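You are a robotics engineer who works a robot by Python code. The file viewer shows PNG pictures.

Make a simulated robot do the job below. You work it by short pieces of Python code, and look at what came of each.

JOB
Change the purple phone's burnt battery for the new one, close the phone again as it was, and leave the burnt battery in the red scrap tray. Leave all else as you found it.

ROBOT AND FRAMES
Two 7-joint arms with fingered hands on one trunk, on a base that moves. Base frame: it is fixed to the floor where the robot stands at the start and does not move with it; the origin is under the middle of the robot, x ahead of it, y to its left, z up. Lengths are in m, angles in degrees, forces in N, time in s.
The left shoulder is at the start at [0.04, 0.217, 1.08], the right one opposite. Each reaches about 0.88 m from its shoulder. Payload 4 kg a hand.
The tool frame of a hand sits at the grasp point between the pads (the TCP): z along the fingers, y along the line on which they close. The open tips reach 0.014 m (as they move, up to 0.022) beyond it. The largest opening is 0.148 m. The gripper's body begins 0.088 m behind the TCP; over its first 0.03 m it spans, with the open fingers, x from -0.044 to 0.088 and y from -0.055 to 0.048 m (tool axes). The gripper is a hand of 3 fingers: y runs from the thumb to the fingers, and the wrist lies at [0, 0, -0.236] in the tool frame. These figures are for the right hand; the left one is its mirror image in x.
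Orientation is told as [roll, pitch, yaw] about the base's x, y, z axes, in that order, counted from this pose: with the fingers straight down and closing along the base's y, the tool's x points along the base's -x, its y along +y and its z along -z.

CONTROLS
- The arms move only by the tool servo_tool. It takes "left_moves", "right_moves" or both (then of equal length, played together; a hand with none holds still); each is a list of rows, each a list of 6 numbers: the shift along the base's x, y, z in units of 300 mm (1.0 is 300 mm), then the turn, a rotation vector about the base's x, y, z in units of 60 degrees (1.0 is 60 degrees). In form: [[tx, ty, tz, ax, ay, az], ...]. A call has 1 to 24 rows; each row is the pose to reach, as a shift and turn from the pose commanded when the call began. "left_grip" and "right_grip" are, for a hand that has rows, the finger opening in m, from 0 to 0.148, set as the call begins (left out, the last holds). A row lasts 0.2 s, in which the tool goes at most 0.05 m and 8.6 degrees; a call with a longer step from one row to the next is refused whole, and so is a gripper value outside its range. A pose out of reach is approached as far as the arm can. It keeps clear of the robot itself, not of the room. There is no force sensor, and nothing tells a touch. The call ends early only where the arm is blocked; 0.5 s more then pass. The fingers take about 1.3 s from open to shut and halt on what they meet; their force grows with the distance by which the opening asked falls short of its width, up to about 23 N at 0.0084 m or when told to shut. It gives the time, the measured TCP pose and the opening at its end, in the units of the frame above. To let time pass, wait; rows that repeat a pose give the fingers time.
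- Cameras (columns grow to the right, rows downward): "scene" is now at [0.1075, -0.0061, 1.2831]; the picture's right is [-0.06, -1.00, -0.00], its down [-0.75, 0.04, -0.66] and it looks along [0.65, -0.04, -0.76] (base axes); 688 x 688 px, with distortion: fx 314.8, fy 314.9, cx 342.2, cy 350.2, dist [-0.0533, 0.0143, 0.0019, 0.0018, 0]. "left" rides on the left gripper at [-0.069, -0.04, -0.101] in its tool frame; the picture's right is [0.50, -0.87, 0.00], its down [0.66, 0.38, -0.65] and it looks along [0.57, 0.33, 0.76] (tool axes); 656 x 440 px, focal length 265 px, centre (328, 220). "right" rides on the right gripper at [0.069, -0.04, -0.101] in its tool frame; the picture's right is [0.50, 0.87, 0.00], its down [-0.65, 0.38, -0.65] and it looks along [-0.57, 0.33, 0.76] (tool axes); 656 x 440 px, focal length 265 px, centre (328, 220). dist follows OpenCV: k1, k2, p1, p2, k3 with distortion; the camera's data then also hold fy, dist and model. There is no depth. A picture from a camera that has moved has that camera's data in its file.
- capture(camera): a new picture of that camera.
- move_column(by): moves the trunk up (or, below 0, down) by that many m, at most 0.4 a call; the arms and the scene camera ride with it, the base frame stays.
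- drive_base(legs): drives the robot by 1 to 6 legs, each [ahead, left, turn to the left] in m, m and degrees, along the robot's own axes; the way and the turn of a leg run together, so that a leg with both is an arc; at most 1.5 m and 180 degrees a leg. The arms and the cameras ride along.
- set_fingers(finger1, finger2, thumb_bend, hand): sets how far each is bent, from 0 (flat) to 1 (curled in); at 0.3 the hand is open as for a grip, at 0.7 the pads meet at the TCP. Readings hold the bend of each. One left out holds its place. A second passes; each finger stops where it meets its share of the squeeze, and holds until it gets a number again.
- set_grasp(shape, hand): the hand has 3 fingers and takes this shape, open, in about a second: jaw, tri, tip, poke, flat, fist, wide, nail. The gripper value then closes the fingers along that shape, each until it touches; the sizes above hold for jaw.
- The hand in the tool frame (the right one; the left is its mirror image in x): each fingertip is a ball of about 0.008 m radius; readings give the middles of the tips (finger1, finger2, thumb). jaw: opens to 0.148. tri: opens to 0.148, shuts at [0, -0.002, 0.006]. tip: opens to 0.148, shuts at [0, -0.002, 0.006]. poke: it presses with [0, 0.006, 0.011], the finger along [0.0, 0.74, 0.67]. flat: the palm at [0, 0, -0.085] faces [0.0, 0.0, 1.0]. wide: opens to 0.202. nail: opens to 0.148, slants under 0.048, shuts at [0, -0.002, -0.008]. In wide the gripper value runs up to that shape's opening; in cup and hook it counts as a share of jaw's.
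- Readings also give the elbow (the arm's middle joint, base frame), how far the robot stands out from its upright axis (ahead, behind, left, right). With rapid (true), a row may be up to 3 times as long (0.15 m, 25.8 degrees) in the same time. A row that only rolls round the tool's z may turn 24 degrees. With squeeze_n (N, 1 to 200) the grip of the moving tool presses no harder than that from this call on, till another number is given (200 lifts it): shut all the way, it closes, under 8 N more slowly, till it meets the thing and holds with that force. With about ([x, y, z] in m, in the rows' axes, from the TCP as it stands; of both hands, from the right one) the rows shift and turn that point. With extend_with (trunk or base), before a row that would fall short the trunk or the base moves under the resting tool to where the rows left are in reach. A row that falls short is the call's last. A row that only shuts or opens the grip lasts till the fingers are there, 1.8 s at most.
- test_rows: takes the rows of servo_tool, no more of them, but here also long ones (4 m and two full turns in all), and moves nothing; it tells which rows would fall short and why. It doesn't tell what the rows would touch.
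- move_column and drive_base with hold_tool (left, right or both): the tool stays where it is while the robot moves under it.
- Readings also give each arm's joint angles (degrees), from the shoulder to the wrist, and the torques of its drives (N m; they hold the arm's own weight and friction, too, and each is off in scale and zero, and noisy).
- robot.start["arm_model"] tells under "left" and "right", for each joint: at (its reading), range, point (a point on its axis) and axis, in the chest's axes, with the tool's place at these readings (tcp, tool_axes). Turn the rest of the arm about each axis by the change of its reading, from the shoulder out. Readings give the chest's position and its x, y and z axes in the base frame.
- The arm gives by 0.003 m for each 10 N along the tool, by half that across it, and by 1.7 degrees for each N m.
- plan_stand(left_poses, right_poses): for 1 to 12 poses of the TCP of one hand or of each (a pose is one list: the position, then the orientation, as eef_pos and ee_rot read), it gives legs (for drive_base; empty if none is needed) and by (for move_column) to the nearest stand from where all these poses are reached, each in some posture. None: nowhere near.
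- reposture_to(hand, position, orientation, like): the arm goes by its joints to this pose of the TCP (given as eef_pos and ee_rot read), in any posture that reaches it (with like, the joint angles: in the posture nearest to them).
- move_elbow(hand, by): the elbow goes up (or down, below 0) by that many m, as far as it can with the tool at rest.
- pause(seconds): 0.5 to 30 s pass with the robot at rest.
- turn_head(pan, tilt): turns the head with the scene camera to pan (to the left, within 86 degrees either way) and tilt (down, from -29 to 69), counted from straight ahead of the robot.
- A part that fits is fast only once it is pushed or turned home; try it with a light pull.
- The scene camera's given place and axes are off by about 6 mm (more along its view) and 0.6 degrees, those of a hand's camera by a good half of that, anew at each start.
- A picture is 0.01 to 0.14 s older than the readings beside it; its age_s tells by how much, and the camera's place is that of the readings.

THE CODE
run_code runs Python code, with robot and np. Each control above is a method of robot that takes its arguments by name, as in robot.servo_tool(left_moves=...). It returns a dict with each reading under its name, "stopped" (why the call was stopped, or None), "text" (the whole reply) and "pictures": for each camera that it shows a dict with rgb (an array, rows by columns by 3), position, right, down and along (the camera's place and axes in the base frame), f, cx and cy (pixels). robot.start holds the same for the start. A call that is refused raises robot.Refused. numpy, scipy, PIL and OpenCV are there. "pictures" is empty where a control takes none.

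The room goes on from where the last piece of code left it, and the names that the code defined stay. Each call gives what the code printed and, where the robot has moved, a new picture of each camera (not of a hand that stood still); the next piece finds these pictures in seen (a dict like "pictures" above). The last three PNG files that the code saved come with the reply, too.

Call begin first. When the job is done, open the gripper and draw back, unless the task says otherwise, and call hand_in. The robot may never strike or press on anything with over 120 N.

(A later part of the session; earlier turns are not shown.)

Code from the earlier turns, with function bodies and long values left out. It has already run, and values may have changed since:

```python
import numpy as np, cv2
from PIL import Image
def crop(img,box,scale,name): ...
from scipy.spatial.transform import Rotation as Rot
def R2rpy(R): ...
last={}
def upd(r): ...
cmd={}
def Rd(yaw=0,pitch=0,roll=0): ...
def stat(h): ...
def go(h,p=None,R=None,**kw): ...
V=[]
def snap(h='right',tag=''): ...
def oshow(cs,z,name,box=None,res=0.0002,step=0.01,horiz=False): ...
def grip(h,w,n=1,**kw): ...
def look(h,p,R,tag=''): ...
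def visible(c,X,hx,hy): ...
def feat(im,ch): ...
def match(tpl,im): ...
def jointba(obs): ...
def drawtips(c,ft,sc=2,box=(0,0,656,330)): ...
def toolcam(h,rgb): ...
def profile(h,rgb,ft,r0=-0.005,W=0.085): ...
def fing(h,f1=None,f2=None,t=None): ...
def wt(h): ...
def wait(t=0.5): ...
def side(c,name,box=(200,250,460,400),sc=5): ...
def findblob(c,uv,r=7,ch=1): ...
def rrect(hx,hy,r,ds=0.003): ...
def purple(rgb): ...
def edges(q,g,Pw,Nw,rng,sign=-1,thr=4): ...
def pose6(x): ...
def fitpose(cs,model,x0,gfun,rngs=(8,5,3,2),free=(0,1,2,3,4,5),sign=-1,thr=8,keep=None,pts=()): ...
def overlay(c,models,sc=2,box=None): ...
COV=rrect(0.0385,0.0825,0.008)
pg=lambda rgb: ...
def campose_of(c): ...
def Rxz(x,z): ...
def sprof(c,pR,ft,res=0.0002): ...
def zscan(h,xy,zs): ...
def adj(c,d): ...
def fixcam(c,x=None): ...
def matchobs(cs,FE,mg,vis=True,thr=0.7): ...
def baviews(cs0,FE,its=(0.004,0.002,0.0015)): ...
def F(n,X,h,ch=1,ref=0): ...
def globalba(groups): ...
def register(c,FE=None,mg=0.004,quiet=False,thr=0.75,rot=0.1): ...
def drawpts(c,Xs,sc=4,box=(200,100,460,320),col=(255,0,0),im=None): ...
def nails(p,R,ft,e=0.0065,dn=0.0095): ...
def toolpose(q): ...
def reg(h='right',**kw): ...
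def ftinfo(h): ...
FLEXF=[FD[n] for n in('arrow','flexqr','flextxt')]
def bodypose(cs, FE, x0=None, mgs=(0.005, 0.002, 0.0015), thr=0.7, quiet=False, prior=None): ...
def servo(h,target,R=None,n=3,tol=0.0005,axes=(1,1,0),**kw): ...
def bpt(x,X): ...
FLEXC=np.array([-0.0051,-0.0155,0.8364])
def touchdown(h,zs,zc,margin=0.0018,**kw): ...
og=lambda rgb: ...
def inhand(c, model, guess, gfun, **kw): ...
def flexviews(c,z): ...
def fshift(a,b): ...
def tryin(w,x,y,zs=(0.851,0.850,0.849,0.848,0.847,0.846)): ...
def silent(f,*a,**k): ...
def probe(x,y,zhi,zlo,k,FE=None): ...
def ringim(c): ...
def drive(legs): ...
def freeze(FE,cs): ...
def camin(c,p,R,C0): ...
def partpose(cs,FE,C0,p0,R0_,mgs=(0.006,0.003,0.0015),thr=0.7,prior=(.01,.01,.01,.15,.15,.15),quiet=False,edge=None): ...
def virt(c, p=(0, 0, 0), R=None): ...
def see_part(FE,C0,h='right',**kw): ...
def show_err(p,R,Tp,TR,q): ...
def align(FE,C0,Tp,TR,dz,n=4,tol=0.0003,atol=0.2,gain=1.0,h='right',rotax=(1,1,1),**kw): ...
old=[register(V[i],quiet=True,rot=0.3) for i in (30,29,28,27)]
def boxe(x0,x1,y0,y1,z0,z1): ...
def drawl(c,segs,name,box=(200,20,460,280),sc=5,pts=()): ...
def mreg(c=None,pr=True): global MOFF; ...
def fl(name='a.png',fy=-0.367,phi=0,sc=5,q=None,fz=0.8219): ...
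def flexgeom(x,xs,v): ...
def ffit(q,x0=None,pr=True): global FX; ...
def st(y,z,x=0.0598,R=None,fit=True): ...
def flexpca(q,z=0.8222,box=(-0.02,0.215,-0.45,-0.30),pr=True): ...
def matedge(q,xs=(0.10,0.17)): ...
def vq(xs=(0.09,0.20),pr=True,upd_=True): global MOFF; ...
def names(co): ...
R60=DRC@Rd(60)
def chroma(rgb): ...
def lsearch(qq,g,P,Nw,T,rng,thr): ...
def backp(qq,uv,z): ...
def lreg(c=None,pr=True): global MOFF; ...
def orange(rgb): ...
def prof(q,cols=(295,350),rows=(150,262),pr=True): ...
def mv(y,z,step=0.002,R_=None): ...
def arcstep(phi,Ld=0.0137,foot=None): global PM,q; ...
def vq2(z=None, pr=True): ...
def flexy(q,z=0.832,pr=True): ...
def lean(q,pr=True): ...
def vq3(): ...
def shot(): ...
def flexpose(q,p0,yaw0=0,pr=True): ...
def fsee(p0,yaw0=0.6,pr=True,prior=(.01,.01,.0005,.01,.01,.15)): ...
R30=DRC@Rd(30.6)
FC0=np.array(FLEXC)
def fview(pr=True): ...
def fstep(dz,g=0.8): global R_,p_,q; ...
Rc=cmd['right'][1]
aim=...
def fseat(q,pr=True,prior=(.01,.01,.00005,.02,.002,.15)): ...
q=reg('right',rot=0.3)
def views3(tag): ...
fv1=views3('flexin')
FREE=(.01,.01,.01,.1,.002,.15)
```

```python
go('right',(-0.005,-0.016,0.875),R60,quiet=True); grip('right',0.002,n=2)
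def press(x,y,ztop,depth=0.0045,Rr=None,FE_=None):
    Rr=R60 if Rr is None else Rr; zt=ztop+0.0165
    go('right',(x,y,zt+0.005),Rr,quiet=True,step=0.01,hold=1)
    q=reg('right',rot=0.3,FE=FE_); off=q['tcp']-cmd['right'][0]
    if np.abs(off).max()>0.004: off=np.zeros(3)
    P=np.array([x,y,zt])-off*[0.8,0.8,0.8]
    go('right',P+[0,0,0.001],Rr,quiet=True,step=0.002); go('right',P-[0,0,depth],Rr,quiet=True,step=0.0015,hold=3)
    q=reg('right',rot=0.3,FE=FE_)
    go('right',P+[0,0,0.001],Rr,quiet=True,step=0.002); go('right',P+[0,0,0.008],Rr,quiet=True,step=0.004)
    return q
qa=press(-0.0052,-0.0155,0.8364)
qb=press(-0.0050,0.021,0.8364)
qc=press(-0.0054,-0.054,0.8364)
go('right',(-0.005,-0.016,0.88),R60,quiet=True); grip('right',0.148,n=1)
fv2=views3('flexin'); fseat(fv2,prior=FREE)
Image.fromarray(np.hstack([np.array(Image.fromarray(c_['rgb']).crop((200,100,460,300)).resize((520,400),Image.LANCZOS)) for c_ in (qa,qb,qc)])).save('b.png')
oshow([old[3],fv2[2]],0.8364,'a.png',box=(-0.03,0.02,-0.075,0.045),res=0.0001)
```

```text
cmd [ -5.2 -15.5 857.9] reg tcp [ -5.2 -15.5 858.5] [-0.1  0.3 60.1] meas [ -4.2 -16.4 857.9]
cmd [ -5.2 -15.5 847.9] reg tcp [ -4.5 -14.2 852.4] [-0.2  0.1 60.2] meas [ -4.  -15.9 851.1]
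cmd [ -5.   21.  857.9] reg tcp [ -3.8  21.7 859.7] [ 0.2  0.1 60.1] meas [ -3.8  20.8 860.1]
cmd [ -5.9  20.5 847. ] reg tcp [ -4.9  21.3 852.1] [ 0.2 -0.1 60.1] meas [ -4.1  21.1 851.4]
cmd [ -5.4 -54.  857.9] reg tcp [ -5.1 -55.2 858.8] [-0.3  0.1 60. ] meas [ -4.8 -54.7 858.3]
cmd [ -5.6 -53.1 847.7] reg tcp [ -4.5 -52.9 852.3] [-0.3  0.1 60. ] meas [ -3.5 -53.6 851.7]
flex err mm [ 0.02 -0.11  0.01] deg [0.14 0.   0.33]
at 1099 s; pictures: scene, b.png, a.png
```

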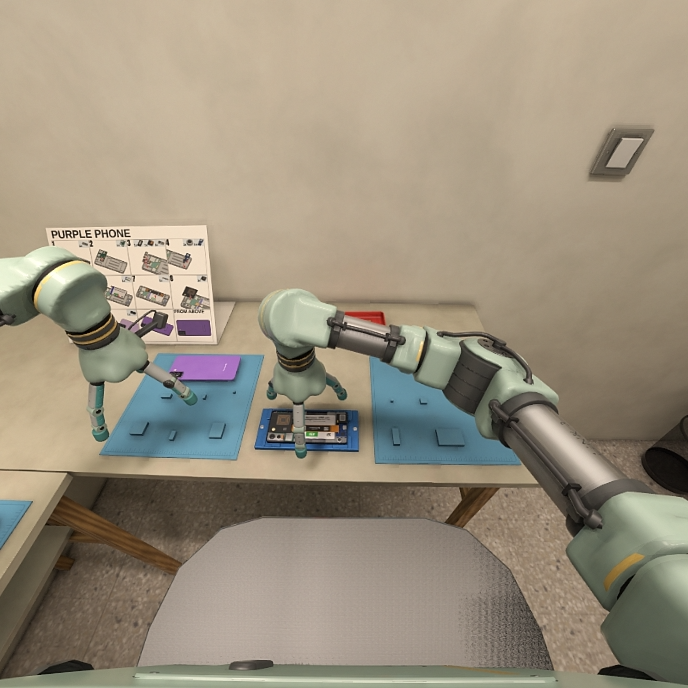

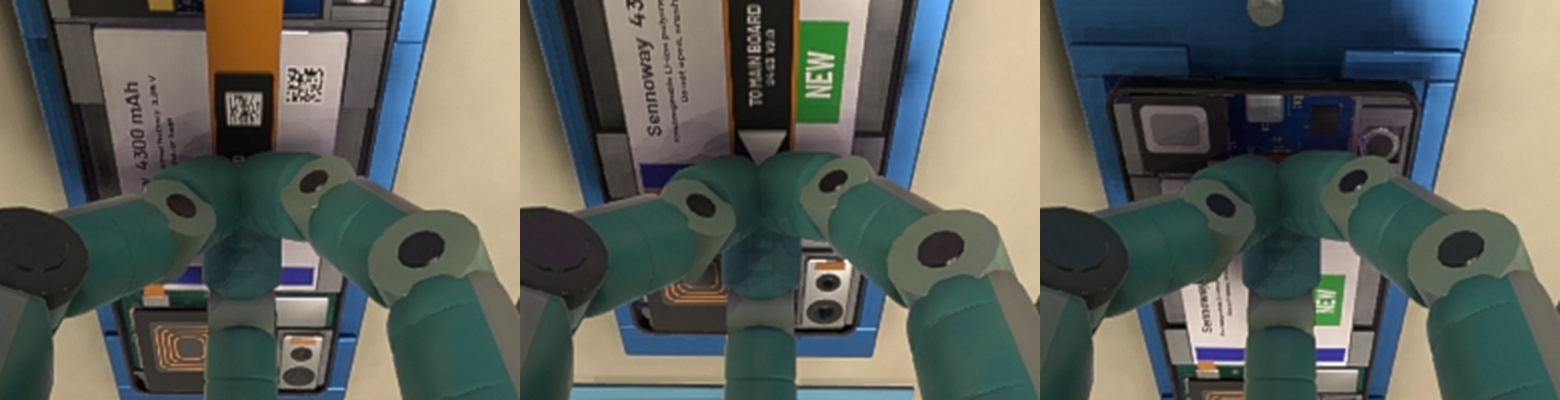

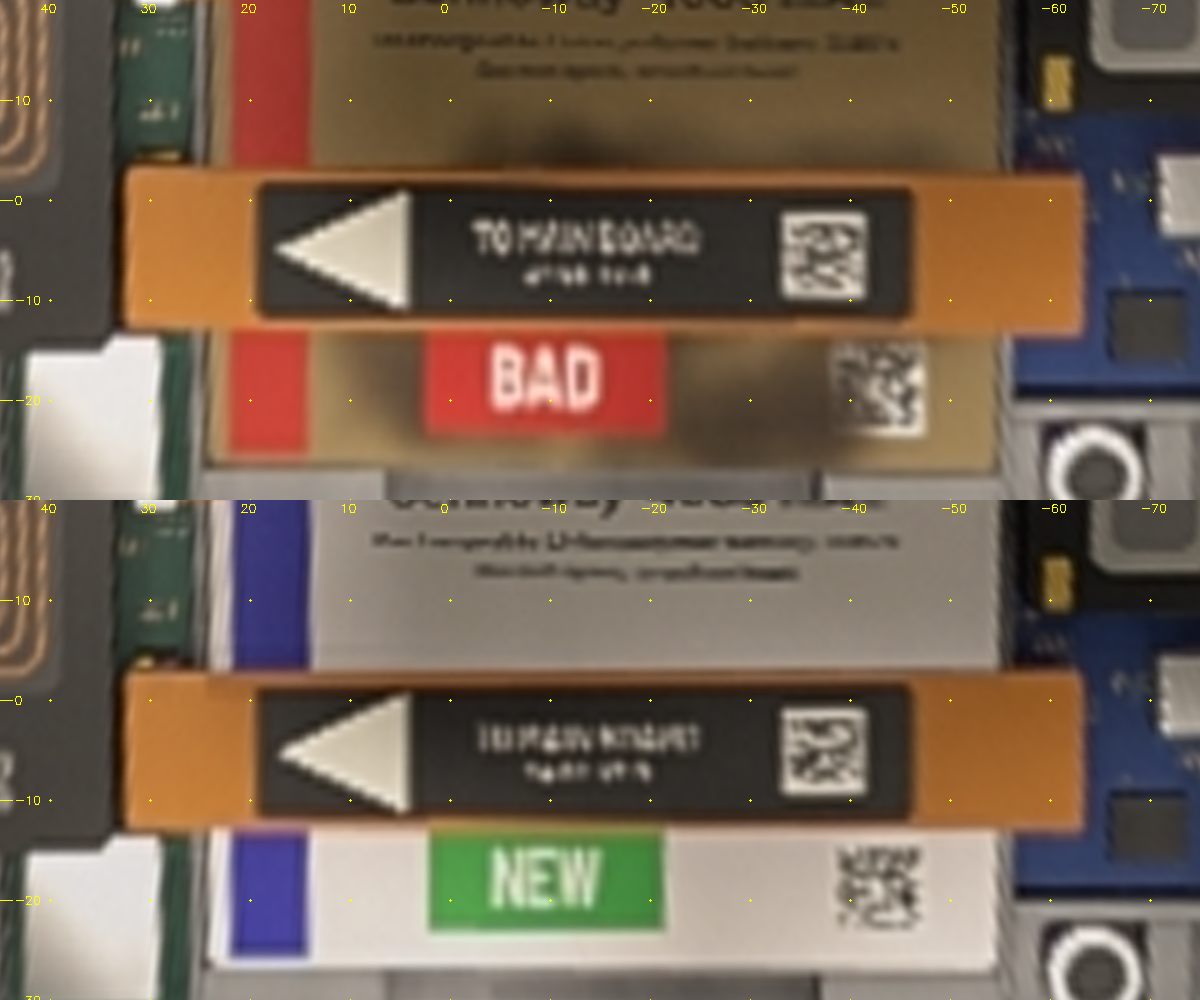

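```python
import inspect
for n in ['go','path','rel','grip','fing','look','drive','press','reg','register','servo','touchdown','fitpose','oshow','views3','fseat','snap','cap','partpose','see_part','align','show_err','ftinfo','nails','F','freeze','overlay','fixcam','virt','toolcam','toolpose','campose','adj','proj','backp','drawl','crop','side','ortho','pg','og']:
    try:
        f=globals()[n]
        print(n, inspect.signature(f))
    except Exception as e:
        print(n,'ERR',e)
print(stat('left')); print(stat('right'))
print(len(V))
print(COV if not hasattr(COV,'shape') else COV.shape)
```

```text
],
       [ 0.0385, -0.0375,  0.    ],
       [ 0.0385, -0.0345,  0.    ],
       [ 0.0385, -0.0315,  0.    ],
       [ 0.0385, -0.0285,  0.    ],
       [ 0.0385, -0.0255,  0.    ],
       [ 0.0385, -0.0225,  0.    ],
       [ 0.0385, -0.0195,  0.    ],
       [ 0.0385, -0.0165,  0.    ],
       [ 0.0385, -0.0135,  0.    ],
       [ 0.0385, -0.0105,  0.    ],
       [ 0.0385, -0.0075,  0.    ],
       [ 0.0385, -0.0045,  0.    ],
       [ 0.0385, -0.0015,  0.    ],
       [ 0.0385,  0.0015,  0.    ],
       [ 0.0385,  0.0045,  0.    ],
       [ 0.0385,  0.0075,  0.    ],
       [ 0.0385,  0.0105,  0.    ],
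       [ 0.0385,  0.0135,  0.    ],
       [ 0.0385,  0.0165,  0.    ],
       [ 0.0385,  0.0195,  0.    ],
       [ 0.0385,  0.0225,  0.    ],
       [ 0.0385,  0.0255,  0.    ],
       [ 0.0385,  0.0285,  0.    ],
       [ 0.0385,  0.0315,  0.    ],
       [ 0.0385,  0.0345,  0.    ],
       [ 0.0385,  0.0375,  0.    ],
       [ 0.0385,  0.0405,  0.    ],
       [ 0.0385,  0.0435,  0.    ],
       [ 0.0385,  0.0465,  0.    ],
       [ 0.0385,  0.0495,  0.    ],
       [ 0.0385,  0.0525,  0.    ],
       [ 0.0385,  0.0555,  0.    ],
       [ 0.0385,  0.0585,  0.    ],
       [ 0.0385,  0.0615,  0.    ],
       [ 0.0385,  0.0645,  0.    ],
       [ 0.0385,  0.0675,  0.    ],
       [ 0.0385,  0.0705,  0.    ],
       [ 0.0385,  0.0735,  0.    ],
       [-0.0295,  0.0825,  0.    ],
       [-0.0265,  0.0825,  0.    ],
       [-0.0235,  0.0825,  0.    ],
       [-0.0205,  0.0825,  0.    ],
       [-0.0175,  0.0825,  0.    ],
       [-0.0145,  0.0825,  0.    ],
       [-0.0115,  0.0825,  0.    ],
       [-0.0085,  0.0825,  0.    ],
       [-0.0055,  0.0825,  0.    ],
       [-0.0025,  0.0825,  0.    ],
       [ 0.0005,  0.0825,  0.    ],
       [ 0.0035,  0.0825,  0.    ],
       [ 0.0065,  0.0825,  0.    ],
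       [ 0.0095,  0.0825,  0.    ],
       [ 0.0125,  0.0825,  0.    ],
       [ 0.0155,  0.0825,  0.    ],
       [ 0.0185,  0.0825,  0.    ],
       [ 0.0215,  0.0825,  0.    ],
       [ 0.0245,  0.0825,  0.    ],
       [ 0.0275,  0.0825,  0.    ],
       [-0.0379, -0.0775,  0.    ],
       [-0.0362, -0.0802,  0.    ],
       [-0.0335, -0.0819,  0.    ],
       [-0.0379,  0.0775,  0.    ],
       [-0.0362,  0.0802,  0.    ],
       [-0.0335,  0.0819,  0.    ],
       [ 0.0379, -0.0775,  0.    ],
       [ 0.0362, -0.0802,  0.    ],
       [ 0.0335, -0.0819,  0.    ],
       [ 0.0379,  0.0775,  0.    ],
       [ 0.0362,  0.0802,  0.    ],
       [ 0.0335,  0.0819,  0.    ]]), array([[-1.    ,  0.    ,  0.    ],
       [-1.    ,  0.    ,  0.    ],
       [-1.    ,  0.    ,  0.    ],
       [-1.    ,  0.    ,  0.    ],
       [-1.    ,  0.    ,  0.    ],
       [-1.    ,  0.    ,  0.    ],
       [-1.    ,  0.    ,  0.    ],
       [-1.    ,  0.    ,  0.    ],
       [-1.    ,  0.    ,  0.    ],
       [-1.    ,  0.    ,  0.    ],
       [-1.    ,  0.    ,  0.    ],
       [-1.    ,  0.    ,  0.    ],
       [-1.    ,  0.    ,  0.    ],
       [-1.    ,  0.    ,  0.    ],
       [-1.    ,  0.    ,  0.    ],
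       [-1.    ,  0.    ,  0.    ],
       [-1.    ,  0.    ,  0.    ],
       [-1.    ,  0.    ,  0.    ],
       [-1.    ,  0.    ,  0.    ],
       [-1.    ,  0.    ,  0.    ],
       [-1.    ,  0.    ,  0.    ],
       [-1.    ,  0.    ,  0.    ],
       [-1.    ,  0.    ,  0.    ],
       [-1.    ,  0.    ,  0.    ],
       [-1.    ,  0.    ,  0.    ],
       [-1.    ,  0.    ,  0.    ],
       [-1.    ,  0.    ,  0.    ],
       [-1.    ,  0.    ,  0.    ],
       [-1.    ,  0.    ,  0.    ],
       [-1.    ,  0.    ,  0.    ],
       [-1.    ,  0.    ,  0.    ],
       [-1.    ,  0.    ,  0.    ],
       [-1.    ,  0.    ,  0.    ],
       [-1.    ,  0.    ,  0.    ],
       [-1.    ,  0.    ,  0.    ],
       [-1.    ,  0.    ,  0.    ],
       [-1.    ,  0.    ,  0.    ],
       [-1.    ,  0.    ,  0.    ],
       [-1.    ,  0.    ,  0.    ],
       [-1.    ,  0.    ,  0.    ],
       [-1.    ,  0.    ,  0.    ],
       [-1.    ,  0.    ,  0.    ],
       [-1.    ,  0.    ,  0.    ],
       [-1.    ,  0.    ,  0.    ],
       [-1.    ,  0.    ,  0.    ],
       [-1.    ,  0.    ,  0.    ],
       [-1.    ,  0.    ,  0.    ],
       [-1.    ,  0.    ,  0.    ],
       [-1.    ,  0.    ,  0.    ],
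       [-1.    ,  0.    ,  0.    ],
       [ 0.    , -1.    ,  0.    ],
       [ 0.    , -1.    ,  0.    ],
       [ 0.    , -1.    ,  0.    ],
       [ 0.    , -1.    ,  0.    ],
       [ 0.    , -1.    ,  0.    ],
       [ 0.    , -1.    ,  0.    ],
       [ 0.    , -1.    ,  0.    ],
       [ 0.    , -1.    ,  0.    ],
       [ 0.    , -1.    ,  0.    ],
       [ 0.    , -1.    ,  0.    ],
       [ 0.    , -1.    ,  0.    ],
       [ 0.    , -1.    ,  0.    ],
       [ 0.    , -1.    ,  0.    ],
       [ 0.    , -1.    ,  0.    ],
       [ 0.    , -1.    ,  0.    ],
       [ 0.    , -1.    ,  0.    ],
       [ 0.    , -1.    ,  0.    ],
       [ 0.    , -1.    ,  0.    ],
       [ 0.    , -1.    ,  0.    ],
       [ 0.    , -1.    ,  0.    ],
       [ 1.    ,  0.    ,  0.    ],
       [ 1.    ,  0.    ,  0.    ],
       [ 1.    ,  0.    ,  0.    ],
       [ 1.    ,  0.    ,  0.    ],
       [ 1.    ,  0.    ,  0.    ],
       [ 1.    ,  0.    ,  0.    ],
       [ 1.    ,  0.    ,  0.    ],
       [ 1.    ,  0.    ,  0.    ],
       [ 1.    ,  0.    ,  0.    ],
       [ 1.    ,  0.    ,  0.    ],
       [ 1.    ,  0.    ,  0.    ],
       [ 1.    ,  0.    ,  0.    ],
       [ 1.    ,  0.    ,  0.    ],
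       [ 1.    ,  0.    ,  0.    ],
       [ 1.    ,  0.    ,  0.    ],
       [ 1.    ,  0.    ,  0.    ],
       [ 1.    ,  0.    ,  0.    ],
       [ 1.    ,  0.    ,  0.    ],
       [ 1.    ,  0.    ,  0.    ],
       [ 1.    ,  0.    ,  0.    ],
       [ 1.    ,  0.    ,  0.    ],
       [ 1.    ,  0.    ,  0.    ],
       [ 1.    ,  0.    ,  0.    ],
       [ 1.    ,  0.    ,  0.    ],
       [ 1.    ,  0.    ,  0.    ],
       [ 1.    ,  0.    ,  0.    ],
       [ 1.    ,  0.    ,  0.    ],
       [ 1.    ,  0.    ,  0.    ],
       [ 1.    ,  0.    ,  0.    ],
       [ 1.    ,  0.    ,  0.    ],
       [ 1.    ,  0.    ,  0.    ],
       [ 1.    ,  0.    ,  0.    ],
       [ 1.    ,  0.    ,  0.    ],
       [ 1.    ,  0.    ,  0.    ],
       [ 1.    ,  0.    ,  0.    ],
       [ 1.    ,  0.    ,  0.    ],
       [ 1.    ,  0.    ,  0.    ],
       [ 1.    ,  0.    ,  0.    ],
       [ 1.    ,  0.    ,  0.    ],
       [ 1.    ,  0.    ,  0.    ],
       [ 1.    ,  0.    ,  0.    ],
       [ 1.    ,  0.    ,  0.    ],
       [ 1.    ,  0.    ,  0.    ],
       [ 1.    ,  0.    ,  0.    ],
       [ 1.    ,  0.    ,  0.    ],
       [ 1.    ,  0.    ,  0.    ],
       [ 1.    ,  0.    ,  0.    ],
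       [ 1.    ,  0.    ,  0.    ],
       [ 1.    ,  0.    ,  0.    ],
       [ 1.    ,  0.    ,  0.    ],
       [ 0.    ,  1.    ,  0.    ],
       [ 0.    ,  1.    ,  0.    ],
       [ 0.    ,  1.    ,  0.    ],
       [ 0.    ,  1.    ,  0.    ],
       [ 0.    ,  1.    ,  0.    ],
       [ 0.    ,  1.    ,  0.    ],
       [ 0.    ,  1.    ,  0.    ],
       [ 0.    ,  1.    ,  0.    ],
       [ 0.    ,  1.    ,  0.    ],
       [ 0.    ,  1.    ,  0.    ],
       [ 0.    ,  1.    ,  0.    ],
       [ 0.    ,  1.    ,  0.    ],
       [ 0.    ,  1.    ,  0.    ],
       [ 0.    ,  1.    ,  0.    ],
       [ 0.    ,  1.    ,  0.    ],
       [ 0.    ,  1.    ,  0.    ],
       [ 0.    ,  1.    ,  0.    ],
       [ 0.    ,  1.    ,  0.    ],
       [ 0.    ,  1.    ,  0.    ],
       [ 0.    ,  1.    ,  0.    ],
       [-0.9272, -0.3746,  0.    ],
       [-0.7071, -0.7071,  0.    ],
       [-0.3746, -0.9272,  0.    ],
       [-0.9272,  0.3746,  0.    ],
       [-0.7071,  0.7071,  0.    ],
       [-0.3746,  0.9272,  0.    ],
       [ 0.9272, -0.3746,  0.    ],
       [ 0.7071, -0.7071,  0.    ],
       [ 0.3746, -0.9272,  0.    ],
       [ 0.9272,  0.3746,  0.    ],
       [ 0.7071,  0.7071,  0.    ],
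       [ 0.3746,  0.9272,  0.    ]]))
at 1099 s; pictures: none, as the robot has not moved
```

```python
print(stat('left')); print(stat('right'))
print(len(V))
```

```text
left t=1099.0 pos [-0.0192  0.2796  0.9587] rpy [ 0.1 -0.2 -0.3] err mm [ 0.8 -0.4 -1.3] deg [ 0.1 -0.2 -0.2] w 0.1479 stopped None
None
right t=1099.0 pos [0.0046 0.0013 0.8866] rpy [  0.1   0.1 150.2] err mm [0.6 0.3 1.6] deg [-0.1 -0.   0.1] w 0.1479 stopped None
None
500
at 1099 s; pictures: none, as the robot has not moved
```

```python
q=reg('right')
oshow([q, old[0]],0.8364,'o1.png',box=(-0.05,0.05,-0.11,0.11),res=0.0002)
from PIL import Image
Image.fromarray(q['rgb']).save('cur.png')
```

```text
cmd [  4.   1. 885.] reg tcp [  3.9   2.4 885.6] [  0.    0.2 150. ] meas [  4.6   1.3 886.6]
at 1099 s; pictures: o1.png, cur.png
```

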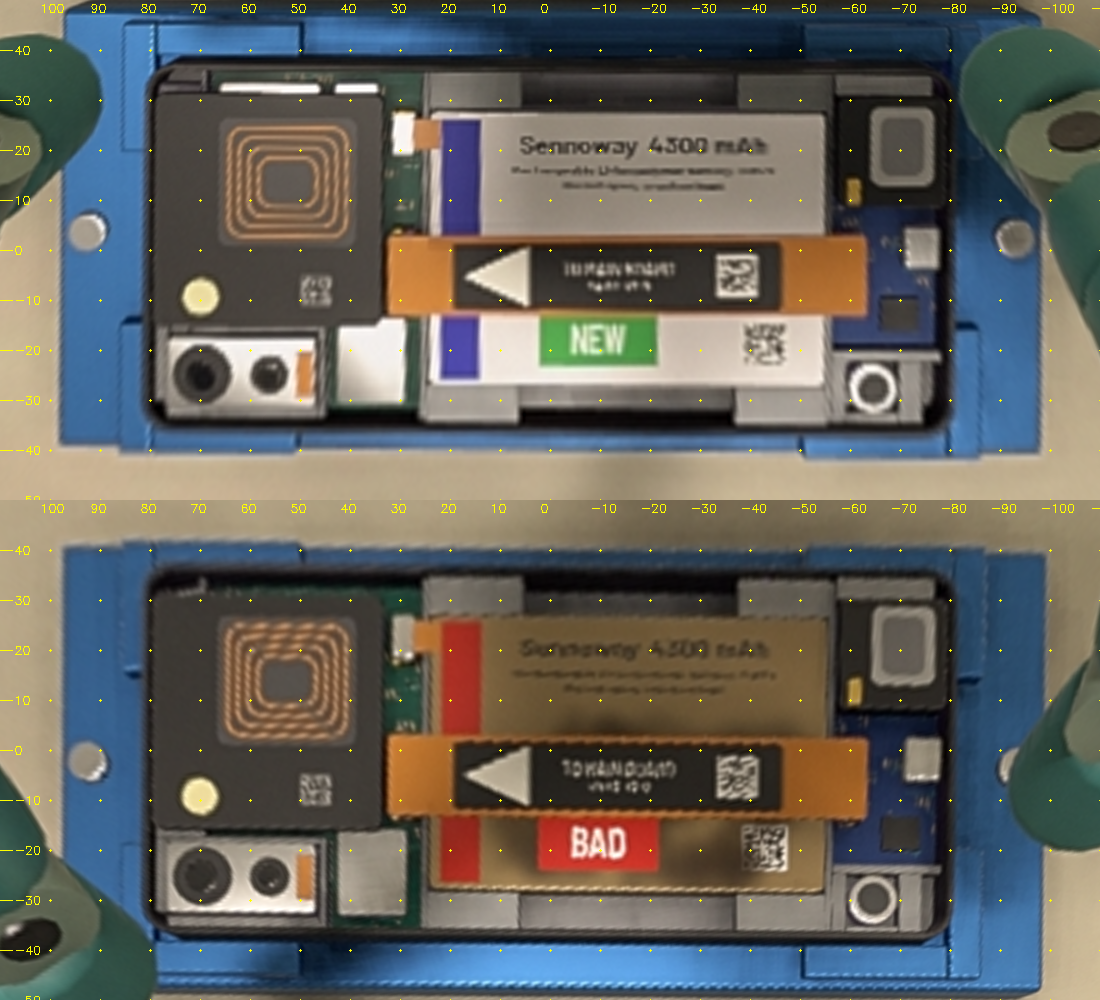

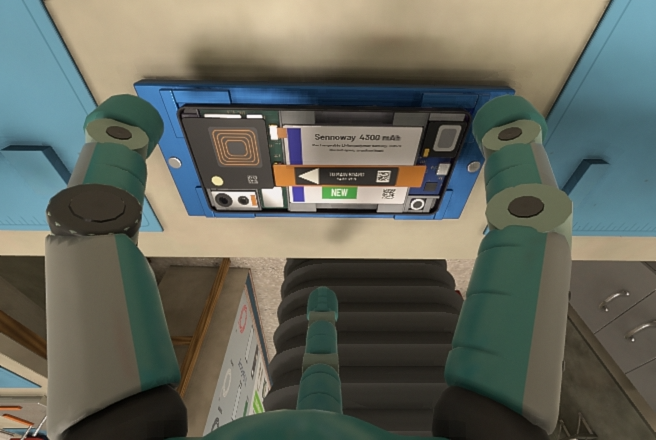

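```python
for i in list(range(32,75))+list(range(455,len(V))):
    v=V[i]; print(i,v.get('tag'),v.get('hand'),np.round(v['tp']*1e3,1).tolist(),np.round(R2rpy(v['tR']),0).tolist())
print(last.keys())
```

```text
32 open side right [-20.0, -17.3, 893.1] [30.0, -41.0, 1.0]
33 frest right [61.0, -377.6, 880.1] [0.0, 0.0, 150.0]
34 frest right [61.5, -377.9, 879.6] [0.0, 0.0, 60.0]
35 frest right [61.8, -377.3, 879.5] [0.0, 0.0, -20.0]
36  right [58.6, -371.8, 825.7] [0.0, 0.0, -0.0]
37  right [57.7, -371.7, 831.3] [0.0, 0.0, -0.0]
38  right [-10.7, -14.8, 847.0] [0.0, 0.0, 90.0]
39  right [-10.3, -15.7, 839.9] [-0.0, -0.0, 90.0]
40  right [-11.1, -13.7, 839.2] [-0.0, -0.0, 90.0]
41  right [-8.8, -15.5, 838.6] [-0.0, -0.0, 90.0]
42  right [-10.0, -16.8, 837.0] [-0.0, -0.0, 90.0]
43  right [-9.1, -16.1, 836.4] [-0.0, -0.0, 90.0]
44  right [-9.1, -16.1, 836.4] [-0.0, -0.0, 90.0]
45  right [-8.6, -16.4, 836.1] [-0.0, -0.0, 90.0]
46  right [-8.6, -16.5, 836.0] [-0.0, -0.0, 90.0]
47  right [-8.2, -19.9, 834.5] [-0.0, -0.0, 90.0]
48  right [-7.7, -19.8, 835.2] [-0.0, 0.0, 90.0]
49  right [-8.9, -18.0, 838.5] [-0.0, 0.0, 90.0]
50  right [-9.3, -18.2, 845.1] [-0.0, 0.0, 90.0]
51  right [-9.6, -17.4, 841.0] [-0.0, -0.0, 90.0]
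52  right [-9.7, -18.0, 839.8] [-1.0, -0.0, 90.0]
53  right [-9.8, -18.0, 839.6] [-1.0, -0.0, 90.0]
54  right [-9.4, -15.8, 840.1] [-0.0, -0.0, 90.0]
55  right [-9.7, -15.8, 840.2] [-0.0, -0.0, 90.0]
56 lean right [-1.5, -1.7, 884.7] [0.0, 0.0, 150.0]
57  right [-1.5, -1.7, 884.7] [0.0, 0.0, 150.0]
58 lean right [0.2, 1.2, 885.1] [-0.0, 0.0, -20.0]
59  right [0.2, 1.2, 885.1] [-0.0, 0.0, -20.0]
60  right [-29.2, -5.8, 847.9] [-0.0, -0.0, 90.0]
61  right [-27.7, -4.8, 847.1] [-0.0, -0.0, 90.0]
62  right [-23.6, -3.5, 847.2] [-0.0, -0.0, 90.0]
63  right [-23.5, -4.8, 846.7] [-0.0, -0.0, 90.0]
64  right [-23.3, -5.0, 846.5] [-0.0, -0.0, 90.0]
65  right [-21.4, -4.1, 846.6] [-0.0, -0.0, 90.0]
66  right [-21.1, -5.5, 848.0] [0.0, 0.0, 90.0]
67  right [-26.5, -3.8, 846.6] [-0.0, -0.0, 90.0]
68  right [-23.0, -3.6, 846.9] [-0.0, -0.0, 90.0]
69  right [-21.9, -2.5, 847.2] [-0.0, -0.0, 90.0]
70  right [-9.3, -18.8, 844.2] [-0.0, -0.0, 90.0]
71  right [-9.3, -18.8, 844.2] [-0.0, -0.0, 90.0]
72  right [-8.4, -15.8, 843.6] [-0.0, -0.0, 90.0]
73  right [-8.3, -17.7, 844.0] [-0.0, -0.0, 90.0]
74  right [-10.5, -16.1, 841.0] [-0.0, -0.0, 90.0]
455 far right [15.6, -311.7, 832.1] [-10.0, -15.0, 121.0]
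456 far right [16.5, -299.9, 833.2] [-10.0, -15.0, 121.0]
457 far right [14.8, -287.9, 832.9] [-10.0, -15.0, 121.0]
458 far right [14.8, -277.7, 833.0] [-10.0, -15.0, 121.0]
459 far right [16.0, -264.0, 831.7] [-10.0, -15.0, 121.0]
460 far right [16.5, -255.2, 832.7] [-10.0, -15.0, 121.0]
461 far right [15.2, -246.2, 833.3] [-10.0, -16.0, 121.0]
462 far right [19.8, -225.1, 870.5] [-0.0, 0.0, 150.0]
463 pick right [12.2, -221.4, 854.5] [-0.0, 0.0, 90.0]
464 pick right [19.5, -224.5, 852.9] [0.0, 0.0, 31.0]
465 pick right [20.0, -225.0, 837.4] [0.0, 0.0, 31.0]
466 pick right [19.6, -226.2, 831.1] [0.0, 0.0, 31.0]
467 pick right [20.5, -223.2, 826.6] [0.0, 0.0, 31.0]
468 pick right [20.7, -224.4, 824.9] [0.0, 0.0, 31.0]
469 pick right [20.2, -225.2, 824.2] [0.0, 0.0, 31.0]
470 pick right [22.6, -225.0, 825.7] [0.0, -0.0, 31.0]
471 pick right [18.8, -225.1, 826.5] [0.0, 0.0, 31.0]
472 pick right [21.2, -224.9, 836.6] [0.0, 0.0, 31.0]
473  right [3.5, -14.9, 862.3] [0.0, 0.0, 31.0]
474  right [3.5, -14.9, 862.3] [0.0, 0.0, 31.0]
475  right [3.5, -14.9, 862.3] [0.0, 0.0, 31.0]
476  right [1.9, -16.9, 845.3] [0.0, 0.0, 31.0]
477  right [1.2, -16.9, 841.7] [0.0, 0.0, 31.0]
478  right [1.8, -17.9, 840.3] [0.0, 0.0, 31.0]
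479  right [1.1, -15.9, 838.5] [-0.0, -0.0, 31.0]
480  right [2.9, -17.9, 839.4] [-0.0, -0.0, 31.0]
481  right [2.0, -17.0, 838.5] [-0.0, -0.0, 31.0]
482  right [1.7, -16.7, 836.5] [-0.0, -0.0, 31.0]
483  right [0.8, -18.2, 838.3] [-0.0, -0.0, 31.0]
484  right [0.9, -18.3, 838.3] [-0.0, -0.0, 31.0]
485  right [2.5, -16.2, 836.7] [-0.0, -0.0, 31.0]
486  right [2.4, -16.6, 837.2] [-0.0, -0.0, 31.0]
487  right [3.5, -16.9, 836.5] [-0.0, -0.0, 31.0]
488 flexin right [3.8, 12.8, 887.0] [0.0, 0.0, 30.0]
489 flexin right [1.3, 9.2, 886.0] [0.0, 0.0, 90.0]
490 flexin right [4.9, -0.3, 886.2] [0.0, 0.0, 150.0]
491  right [-4.2, -16.4, 857.9] [0.0, 0.0, 60.0]
492  right [-4.0, -15.9, 851.1] [0.0, -0.0, 60.0]
493  right [-3.8, 20.8, 860.1] [0.0, 0.0, 60.0]
494  right [-4.1, 21.1, 851.4] [0.0, -0.0, 60.0]
495  right [-4.8, -54.7, 858.3] [0.0, 0.0, 60.0]
496  right [-3.5, -53.6, 851.7] [-0.0, -0.0, 60.0]
497 flexin right [3.0, 13.2, 885.8] [-0.0, 0.0, 30.0]
498 flexin right [2.2, 7.5, 887.4] [0.0, 0.0, 90.0]
499 flexin right [4.6, 1.3, 886.6] [0.0, 0.0, 150.0]
500  right [4.6, 1.3, 886.6] [0.0, 0.0, 150.0]
dict_keys(['stopped', 'text', 'time', 'left_eef_pos', 'left_ee_rot', 'left_grip_width', 'left_shape', 'left_bend', 'left_fingertips', 'left_joint angles', 'left_joint torques', 'left_elbow', 'right_eef_pos', 'right_ee_rot', 'right_grip_width', 'right_shape', 'right_bend', 'right_fingertips', 'right_joint angles', 'right_joint torques', 'right_elbow', 'trunk travel left (down, up)', 'robot x, y, heading', 'stands out', 'chest position', 'chest axes', 'head pan, tilt', "left joints allow a turn about the tool's z of", 'taken', "right joints allow a turn about the tool's z of", 'right hand out of reach, approached as far as the arm can'])
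at 1099 s; pictures: none, as the robot has not moved
```

```python
ims=[]
for i in (469,470,482,485,43,44):
    im=cv2.resize(V[i]['rgb'][60:330,178:478],None,fx=2,fy=2,interpolation=cv2.INTER_CUBIC)
    cv2.putText(im,str(i),(10,30),0,1,(255,255,0),2); ims.append(im)
Image.fromarray(np.vstack([np.hstack(ims[:3]),np.hstack(ims[3:])])).save('m.png')
for i in (469,470,482,485,43,44): print(i,[k for k in V[i].keys()])
import linecache
ks=[k for k in linecache.cache.keys() if not k.startswith('/')]
print(len(ks),ks[-20:])
```

```text
469 ['position', 'right', 'down', 'along', 'f', 'cx', 'cy', 'age_s', 'rgb', 'tp', 'tR', 'tag', 'hand']
470 ['position', 'right', 'down', 'along', 'f', 'cx', 'cy', 'age_s', 'rgb', 'tp', 'tR', 'tag', 'hand']
482 ['position', 'right', 'down', 'along', 'f', 'cx', 'cy', 'age_s', 'rgb', 'tp', 'tR', 'tag', 'hand']
485 ['position', 'right', 'down', 'along', 'f', 'cx', 'cy', 'age_s', 'rgb', 'tp', 'tR', 'tag', 'hand']
43 ['position', 'right', 'down', 'along', 'f', 'cx', 'cy', 'age_s', 'rgb', 'tp', 'tR', 'tag', 'hand']
44 ['position', 'right', 'down', 'along', 'f', 'cx', 'cy', 'age_s', 'rgb', 'tp', 'tR', 'tag', 'hand']
186 ['code166', 'code167', 'code168', 'code169', 'code170', 'code171', 'code172', 'code173', 'code174', 'code175', 'code176', 'code177', 'code178', 'code179', 'code180', 'code181', 'code182', 'code183', 'code184', 'code185']
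at 1099 s; pictures: m.png
```

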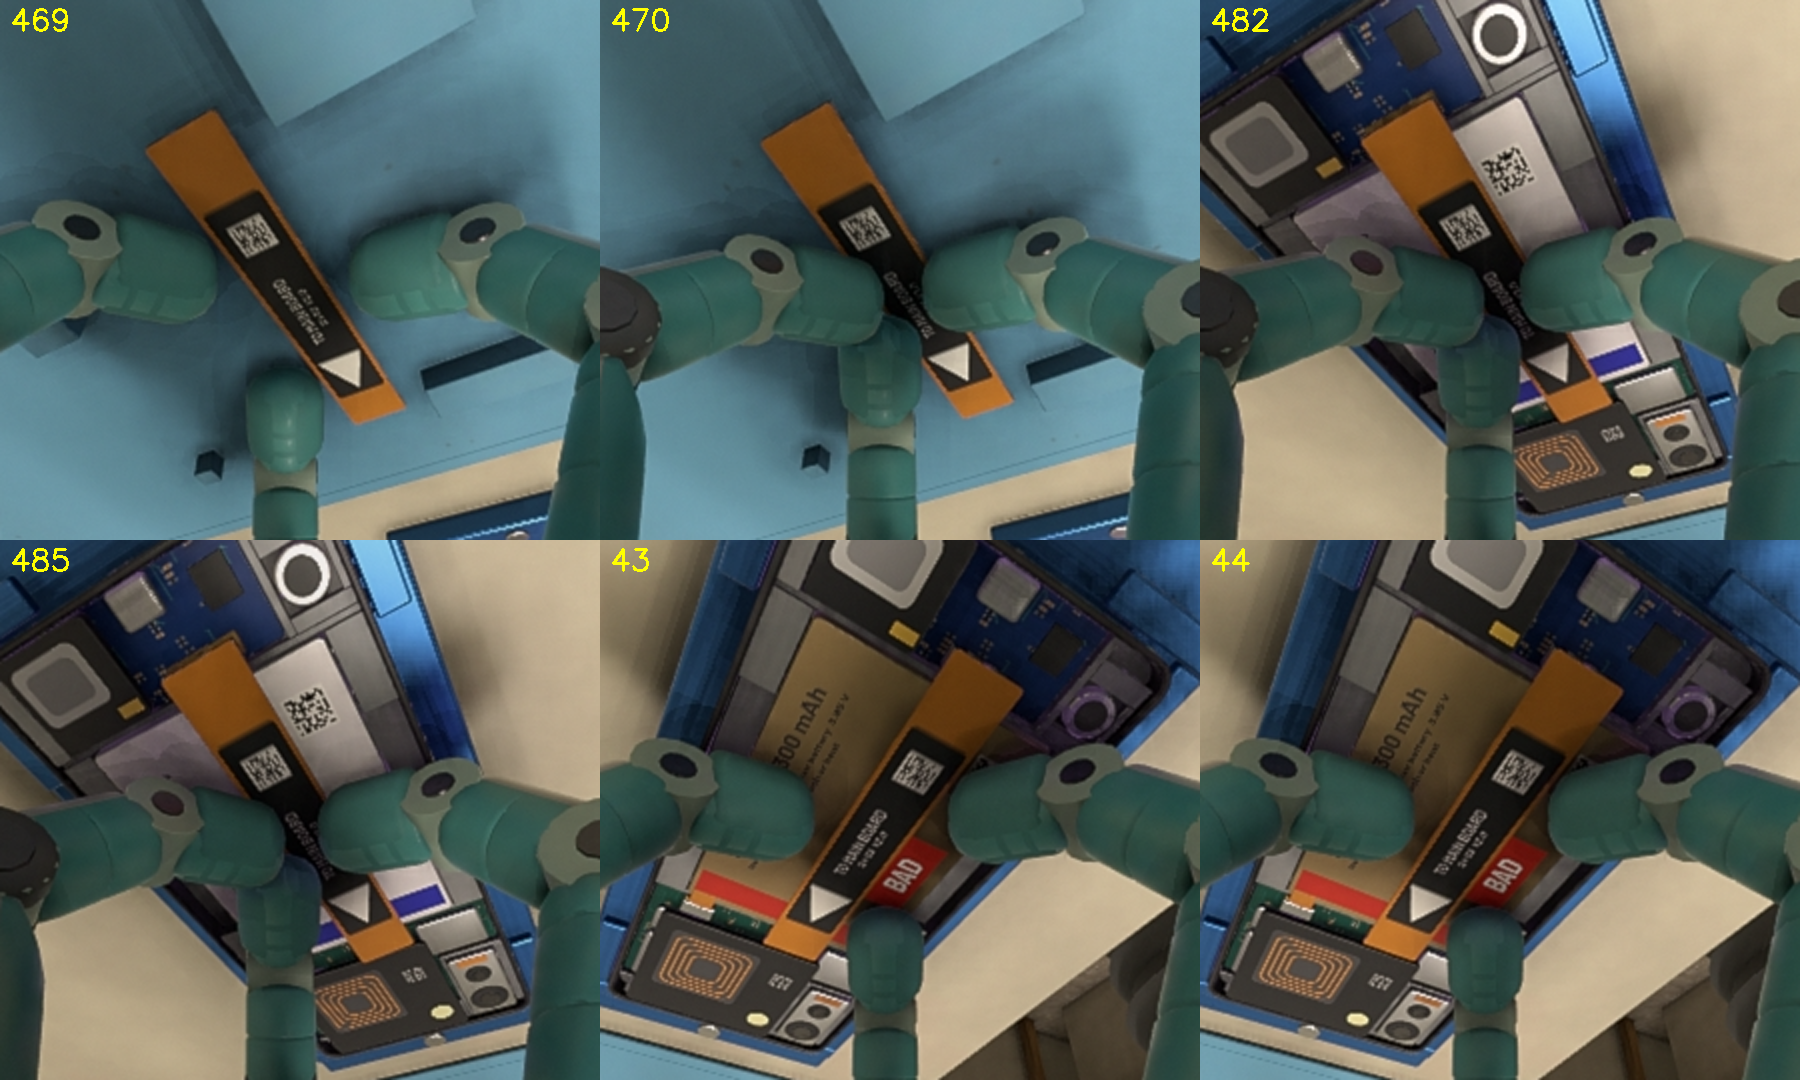

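```python
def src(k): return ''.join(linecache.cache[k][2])
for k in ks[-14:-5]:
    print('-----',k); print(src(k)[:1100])
```

```text
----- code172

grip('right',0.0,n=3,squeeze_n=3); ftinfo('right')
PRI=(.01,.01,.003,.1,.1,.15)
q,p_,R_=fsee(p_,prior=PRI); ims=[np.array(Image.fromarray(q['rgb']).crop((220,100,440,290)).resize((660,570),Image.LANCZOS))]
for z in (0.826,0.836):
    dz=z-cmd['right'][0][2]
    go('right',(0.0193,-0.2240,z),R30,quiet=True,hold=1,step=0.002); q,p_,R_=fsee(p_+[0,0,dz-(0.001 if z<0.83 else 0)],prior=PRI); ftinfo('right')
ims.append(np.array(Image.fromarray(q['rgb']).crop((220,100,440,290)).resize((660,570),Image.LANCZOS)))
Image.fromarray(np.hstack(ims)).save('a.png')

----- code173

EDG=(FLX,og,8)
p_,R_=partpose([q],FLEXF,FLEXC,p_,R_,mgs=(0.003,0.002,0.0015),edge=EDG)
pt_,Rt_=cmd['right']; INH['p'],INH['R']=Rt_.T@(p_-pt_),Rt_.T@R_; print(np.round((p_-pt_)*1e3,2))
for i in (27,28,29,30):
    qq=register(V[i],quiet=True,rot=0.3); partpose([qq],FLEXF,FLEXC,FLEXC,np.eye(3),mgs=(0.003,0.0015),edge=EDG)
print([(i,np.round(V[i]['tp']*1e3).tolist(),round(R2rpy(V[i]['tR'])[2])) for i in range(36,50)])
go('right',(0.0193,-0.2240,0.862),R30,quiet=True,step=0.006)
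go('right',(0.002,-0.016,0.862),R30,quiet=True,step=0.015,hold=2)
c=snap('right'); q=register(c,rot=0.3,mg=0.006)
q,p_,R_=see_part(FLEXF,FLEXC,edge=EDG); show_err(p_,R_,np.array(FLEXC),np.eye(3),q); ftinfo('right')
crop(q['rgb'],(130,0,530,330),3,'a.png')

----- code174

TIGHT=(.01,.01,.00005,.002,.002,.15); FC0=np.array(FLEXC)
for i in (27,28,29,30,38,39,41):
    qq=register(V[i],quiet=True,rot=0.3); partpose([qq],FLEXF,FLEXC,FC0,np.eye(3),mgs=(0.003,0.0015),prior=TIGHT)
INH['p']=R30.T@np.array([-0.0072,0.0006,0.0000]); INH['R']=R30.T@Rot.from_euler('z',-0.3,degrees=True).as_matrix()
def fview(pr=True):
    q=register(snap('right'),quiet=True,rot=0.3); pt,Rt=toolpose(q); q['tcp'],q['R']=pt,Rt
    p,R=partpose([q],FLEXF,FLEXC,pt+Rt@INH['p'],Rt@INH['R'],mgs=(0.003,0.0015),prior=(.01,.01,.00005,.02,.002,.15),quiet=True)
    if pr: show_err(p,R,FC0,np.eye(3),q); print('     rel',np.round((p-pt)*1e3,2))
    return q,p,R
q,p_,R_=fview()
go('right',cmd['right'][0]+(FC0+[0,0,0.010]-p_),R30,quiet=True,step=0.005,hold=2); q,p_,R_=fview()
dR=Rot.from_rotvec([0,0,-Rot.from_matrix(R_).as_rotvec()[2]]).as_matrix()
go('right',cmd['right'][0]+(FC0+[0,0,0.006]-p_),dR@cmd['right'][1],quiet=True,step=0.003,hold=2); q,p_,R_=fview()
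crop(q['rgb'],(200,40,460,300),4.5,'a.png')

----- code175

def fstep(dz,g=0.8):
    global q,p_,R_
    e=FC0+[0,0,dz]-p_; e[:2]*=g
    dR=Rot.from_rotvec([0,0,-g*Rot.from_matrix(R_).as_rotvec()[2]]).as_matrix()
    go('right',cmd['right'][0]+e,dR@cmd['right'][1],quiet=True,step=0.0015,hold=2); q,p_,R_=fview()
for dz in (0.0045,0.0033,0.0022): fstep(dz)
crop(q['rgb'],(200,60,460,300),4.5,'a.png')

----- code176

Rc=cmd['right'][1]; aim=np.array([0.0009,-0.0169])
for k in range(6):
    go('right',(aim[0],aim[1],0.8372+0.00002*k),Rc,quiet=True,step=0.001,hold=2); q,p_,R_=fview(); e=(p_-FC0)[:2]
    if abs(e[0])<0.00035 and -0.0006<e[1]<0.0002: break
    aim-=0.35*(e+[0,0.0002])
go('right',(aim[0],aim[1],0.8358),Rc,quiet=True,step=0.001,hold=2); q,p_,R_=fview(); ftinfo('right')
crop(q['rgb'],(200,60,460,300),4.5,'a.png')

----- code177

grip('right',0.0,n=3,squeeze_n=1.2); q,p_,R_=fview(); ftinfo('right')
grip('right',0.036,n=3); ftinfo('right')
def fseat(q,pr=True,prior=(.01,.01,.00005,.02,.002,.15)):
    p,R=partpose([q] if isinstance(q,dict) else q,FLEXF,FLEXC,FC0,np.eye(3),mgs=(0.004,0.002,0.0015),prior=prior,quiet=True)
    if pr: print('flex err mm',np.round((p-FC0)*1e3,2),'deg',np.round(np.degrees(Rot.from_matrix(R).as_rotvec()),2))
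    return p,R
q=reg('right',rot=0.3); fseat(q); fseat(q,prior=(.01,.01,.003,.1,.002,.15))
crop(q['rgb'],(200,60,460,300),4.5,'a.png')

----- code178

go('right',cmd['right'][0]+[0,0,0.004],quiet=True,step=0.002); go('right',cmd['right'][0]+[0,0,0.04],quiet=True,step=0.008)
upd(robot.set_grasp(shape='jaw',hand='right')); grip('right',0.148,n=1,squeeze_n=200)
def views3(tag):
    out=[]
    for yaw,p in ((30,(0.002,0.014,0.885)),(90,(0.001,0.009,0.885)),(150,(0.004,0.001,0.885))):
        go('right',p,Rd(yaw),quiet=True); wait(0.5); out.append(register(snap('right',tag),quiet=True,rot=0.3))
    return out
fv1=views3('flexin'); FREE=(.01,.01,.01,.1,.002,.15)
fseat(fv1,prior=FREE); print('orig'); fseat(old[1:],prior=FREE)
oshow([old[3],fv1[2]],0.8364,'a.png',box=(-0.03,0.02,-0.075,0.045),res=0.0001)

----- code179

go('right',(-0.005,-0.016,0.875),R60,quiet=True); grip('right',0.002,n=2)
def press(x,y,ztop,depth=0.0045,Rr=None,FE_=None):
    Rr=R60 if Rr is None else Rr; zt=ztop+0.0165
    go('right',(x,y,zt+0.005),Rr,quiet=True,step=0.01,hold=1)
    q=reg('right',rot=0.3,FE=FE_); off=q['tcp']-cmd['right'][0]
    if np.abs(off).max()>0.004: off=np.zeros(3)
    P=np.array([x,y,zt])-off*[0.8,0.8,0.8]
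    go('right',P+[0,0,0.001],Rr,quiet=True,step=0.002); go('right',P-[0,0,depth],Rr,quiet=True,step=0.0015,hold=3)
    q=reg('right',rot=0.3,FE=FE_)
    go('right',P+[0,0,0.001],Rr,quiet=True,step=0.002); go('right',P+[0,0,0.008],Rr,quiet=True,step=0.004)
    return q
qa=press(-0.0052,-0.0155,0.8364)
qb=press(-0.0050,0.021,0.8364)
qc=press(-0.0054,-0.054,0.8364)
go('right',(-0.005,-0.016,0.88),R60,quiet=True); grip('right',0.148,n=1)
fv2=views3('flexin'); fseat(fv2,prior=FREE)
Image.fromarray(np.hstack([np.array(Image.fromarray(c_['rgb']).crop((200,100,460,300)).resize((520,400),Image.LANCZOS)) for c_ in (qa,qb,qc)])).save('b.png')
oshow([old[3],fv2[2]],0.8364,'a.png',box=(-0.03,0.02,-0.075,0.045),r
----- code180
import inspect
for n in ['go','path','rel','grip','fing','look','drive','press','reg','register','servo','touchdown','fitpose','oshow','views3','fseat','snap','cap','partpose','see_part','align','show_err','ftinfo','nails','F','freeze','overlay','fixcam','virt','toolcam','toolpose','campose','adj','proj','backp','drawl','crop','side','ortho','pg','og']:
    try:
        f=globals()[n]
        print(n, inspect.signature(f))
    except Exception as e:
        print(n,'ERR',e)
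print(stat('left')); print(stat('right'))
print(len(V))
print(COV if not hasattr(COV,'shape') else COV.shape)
at 1099 s; pictures: none, as the robot has not moved
```

```python
go('right',(0.001,-0.0155,0.875),R30,quiet=True)
upd(robot.set_grasp(shape='nail',hand='right')); grip('right',0.035,n=1)
go('right',(0.001,-0.0155,0.85),R30,quiet=True,hold=2); q=reg('right',rot=0.3); off=q['tcp']-cmd['right'][0]
aim=np.array([0.0008,-0.0158])-off[:2]*0.7
for z in (0.841,0.8375,0.8358):
    go('right',(aim[0],aim[1],z),R30,quiet=True,hold=1,step=0.004); q=reg('right',rot=0.3)
ftinfo('right'); fseat(q)
crop(q['rgb'],(130,0,530,330),3,'a.png')
```

```text
cmd [  1.  -15.5 850. ] reg tcp [  2.2 -15.6 850.9] [-0.   0.1 30.5] meas [  3.3 -15.7 850.6]
cmd [ -0.1 -15.8 841. ] reg tcp [ -0.3 -14.7 842.6] [-0.   0.1 30.5] meas [  0.4 -16.  842.6]
cmd [ -0.1 -15.8 837.5] reg tcp [  0.6 -14.6 838.9] [ 0.   0.1 30.5] meas [  0.8 -16.6 837.7]
cmd [ -0.1 -15.8 835.8] reg tcp [  0.3 -14.6 837.2] [-0.   0.1 30.5] meas [  0.8 -16.1 836.6]
 r [25.6 25.2 25.9] zt [-7.6 -7.9 -8.3] w 0.0341 [0.65, 0.65, 0.53]
flex err mm [0.05 0.06 0.  ] deg [0.4  0.   0.57]
at 1109 s; pictures: scene, right, a.png
```

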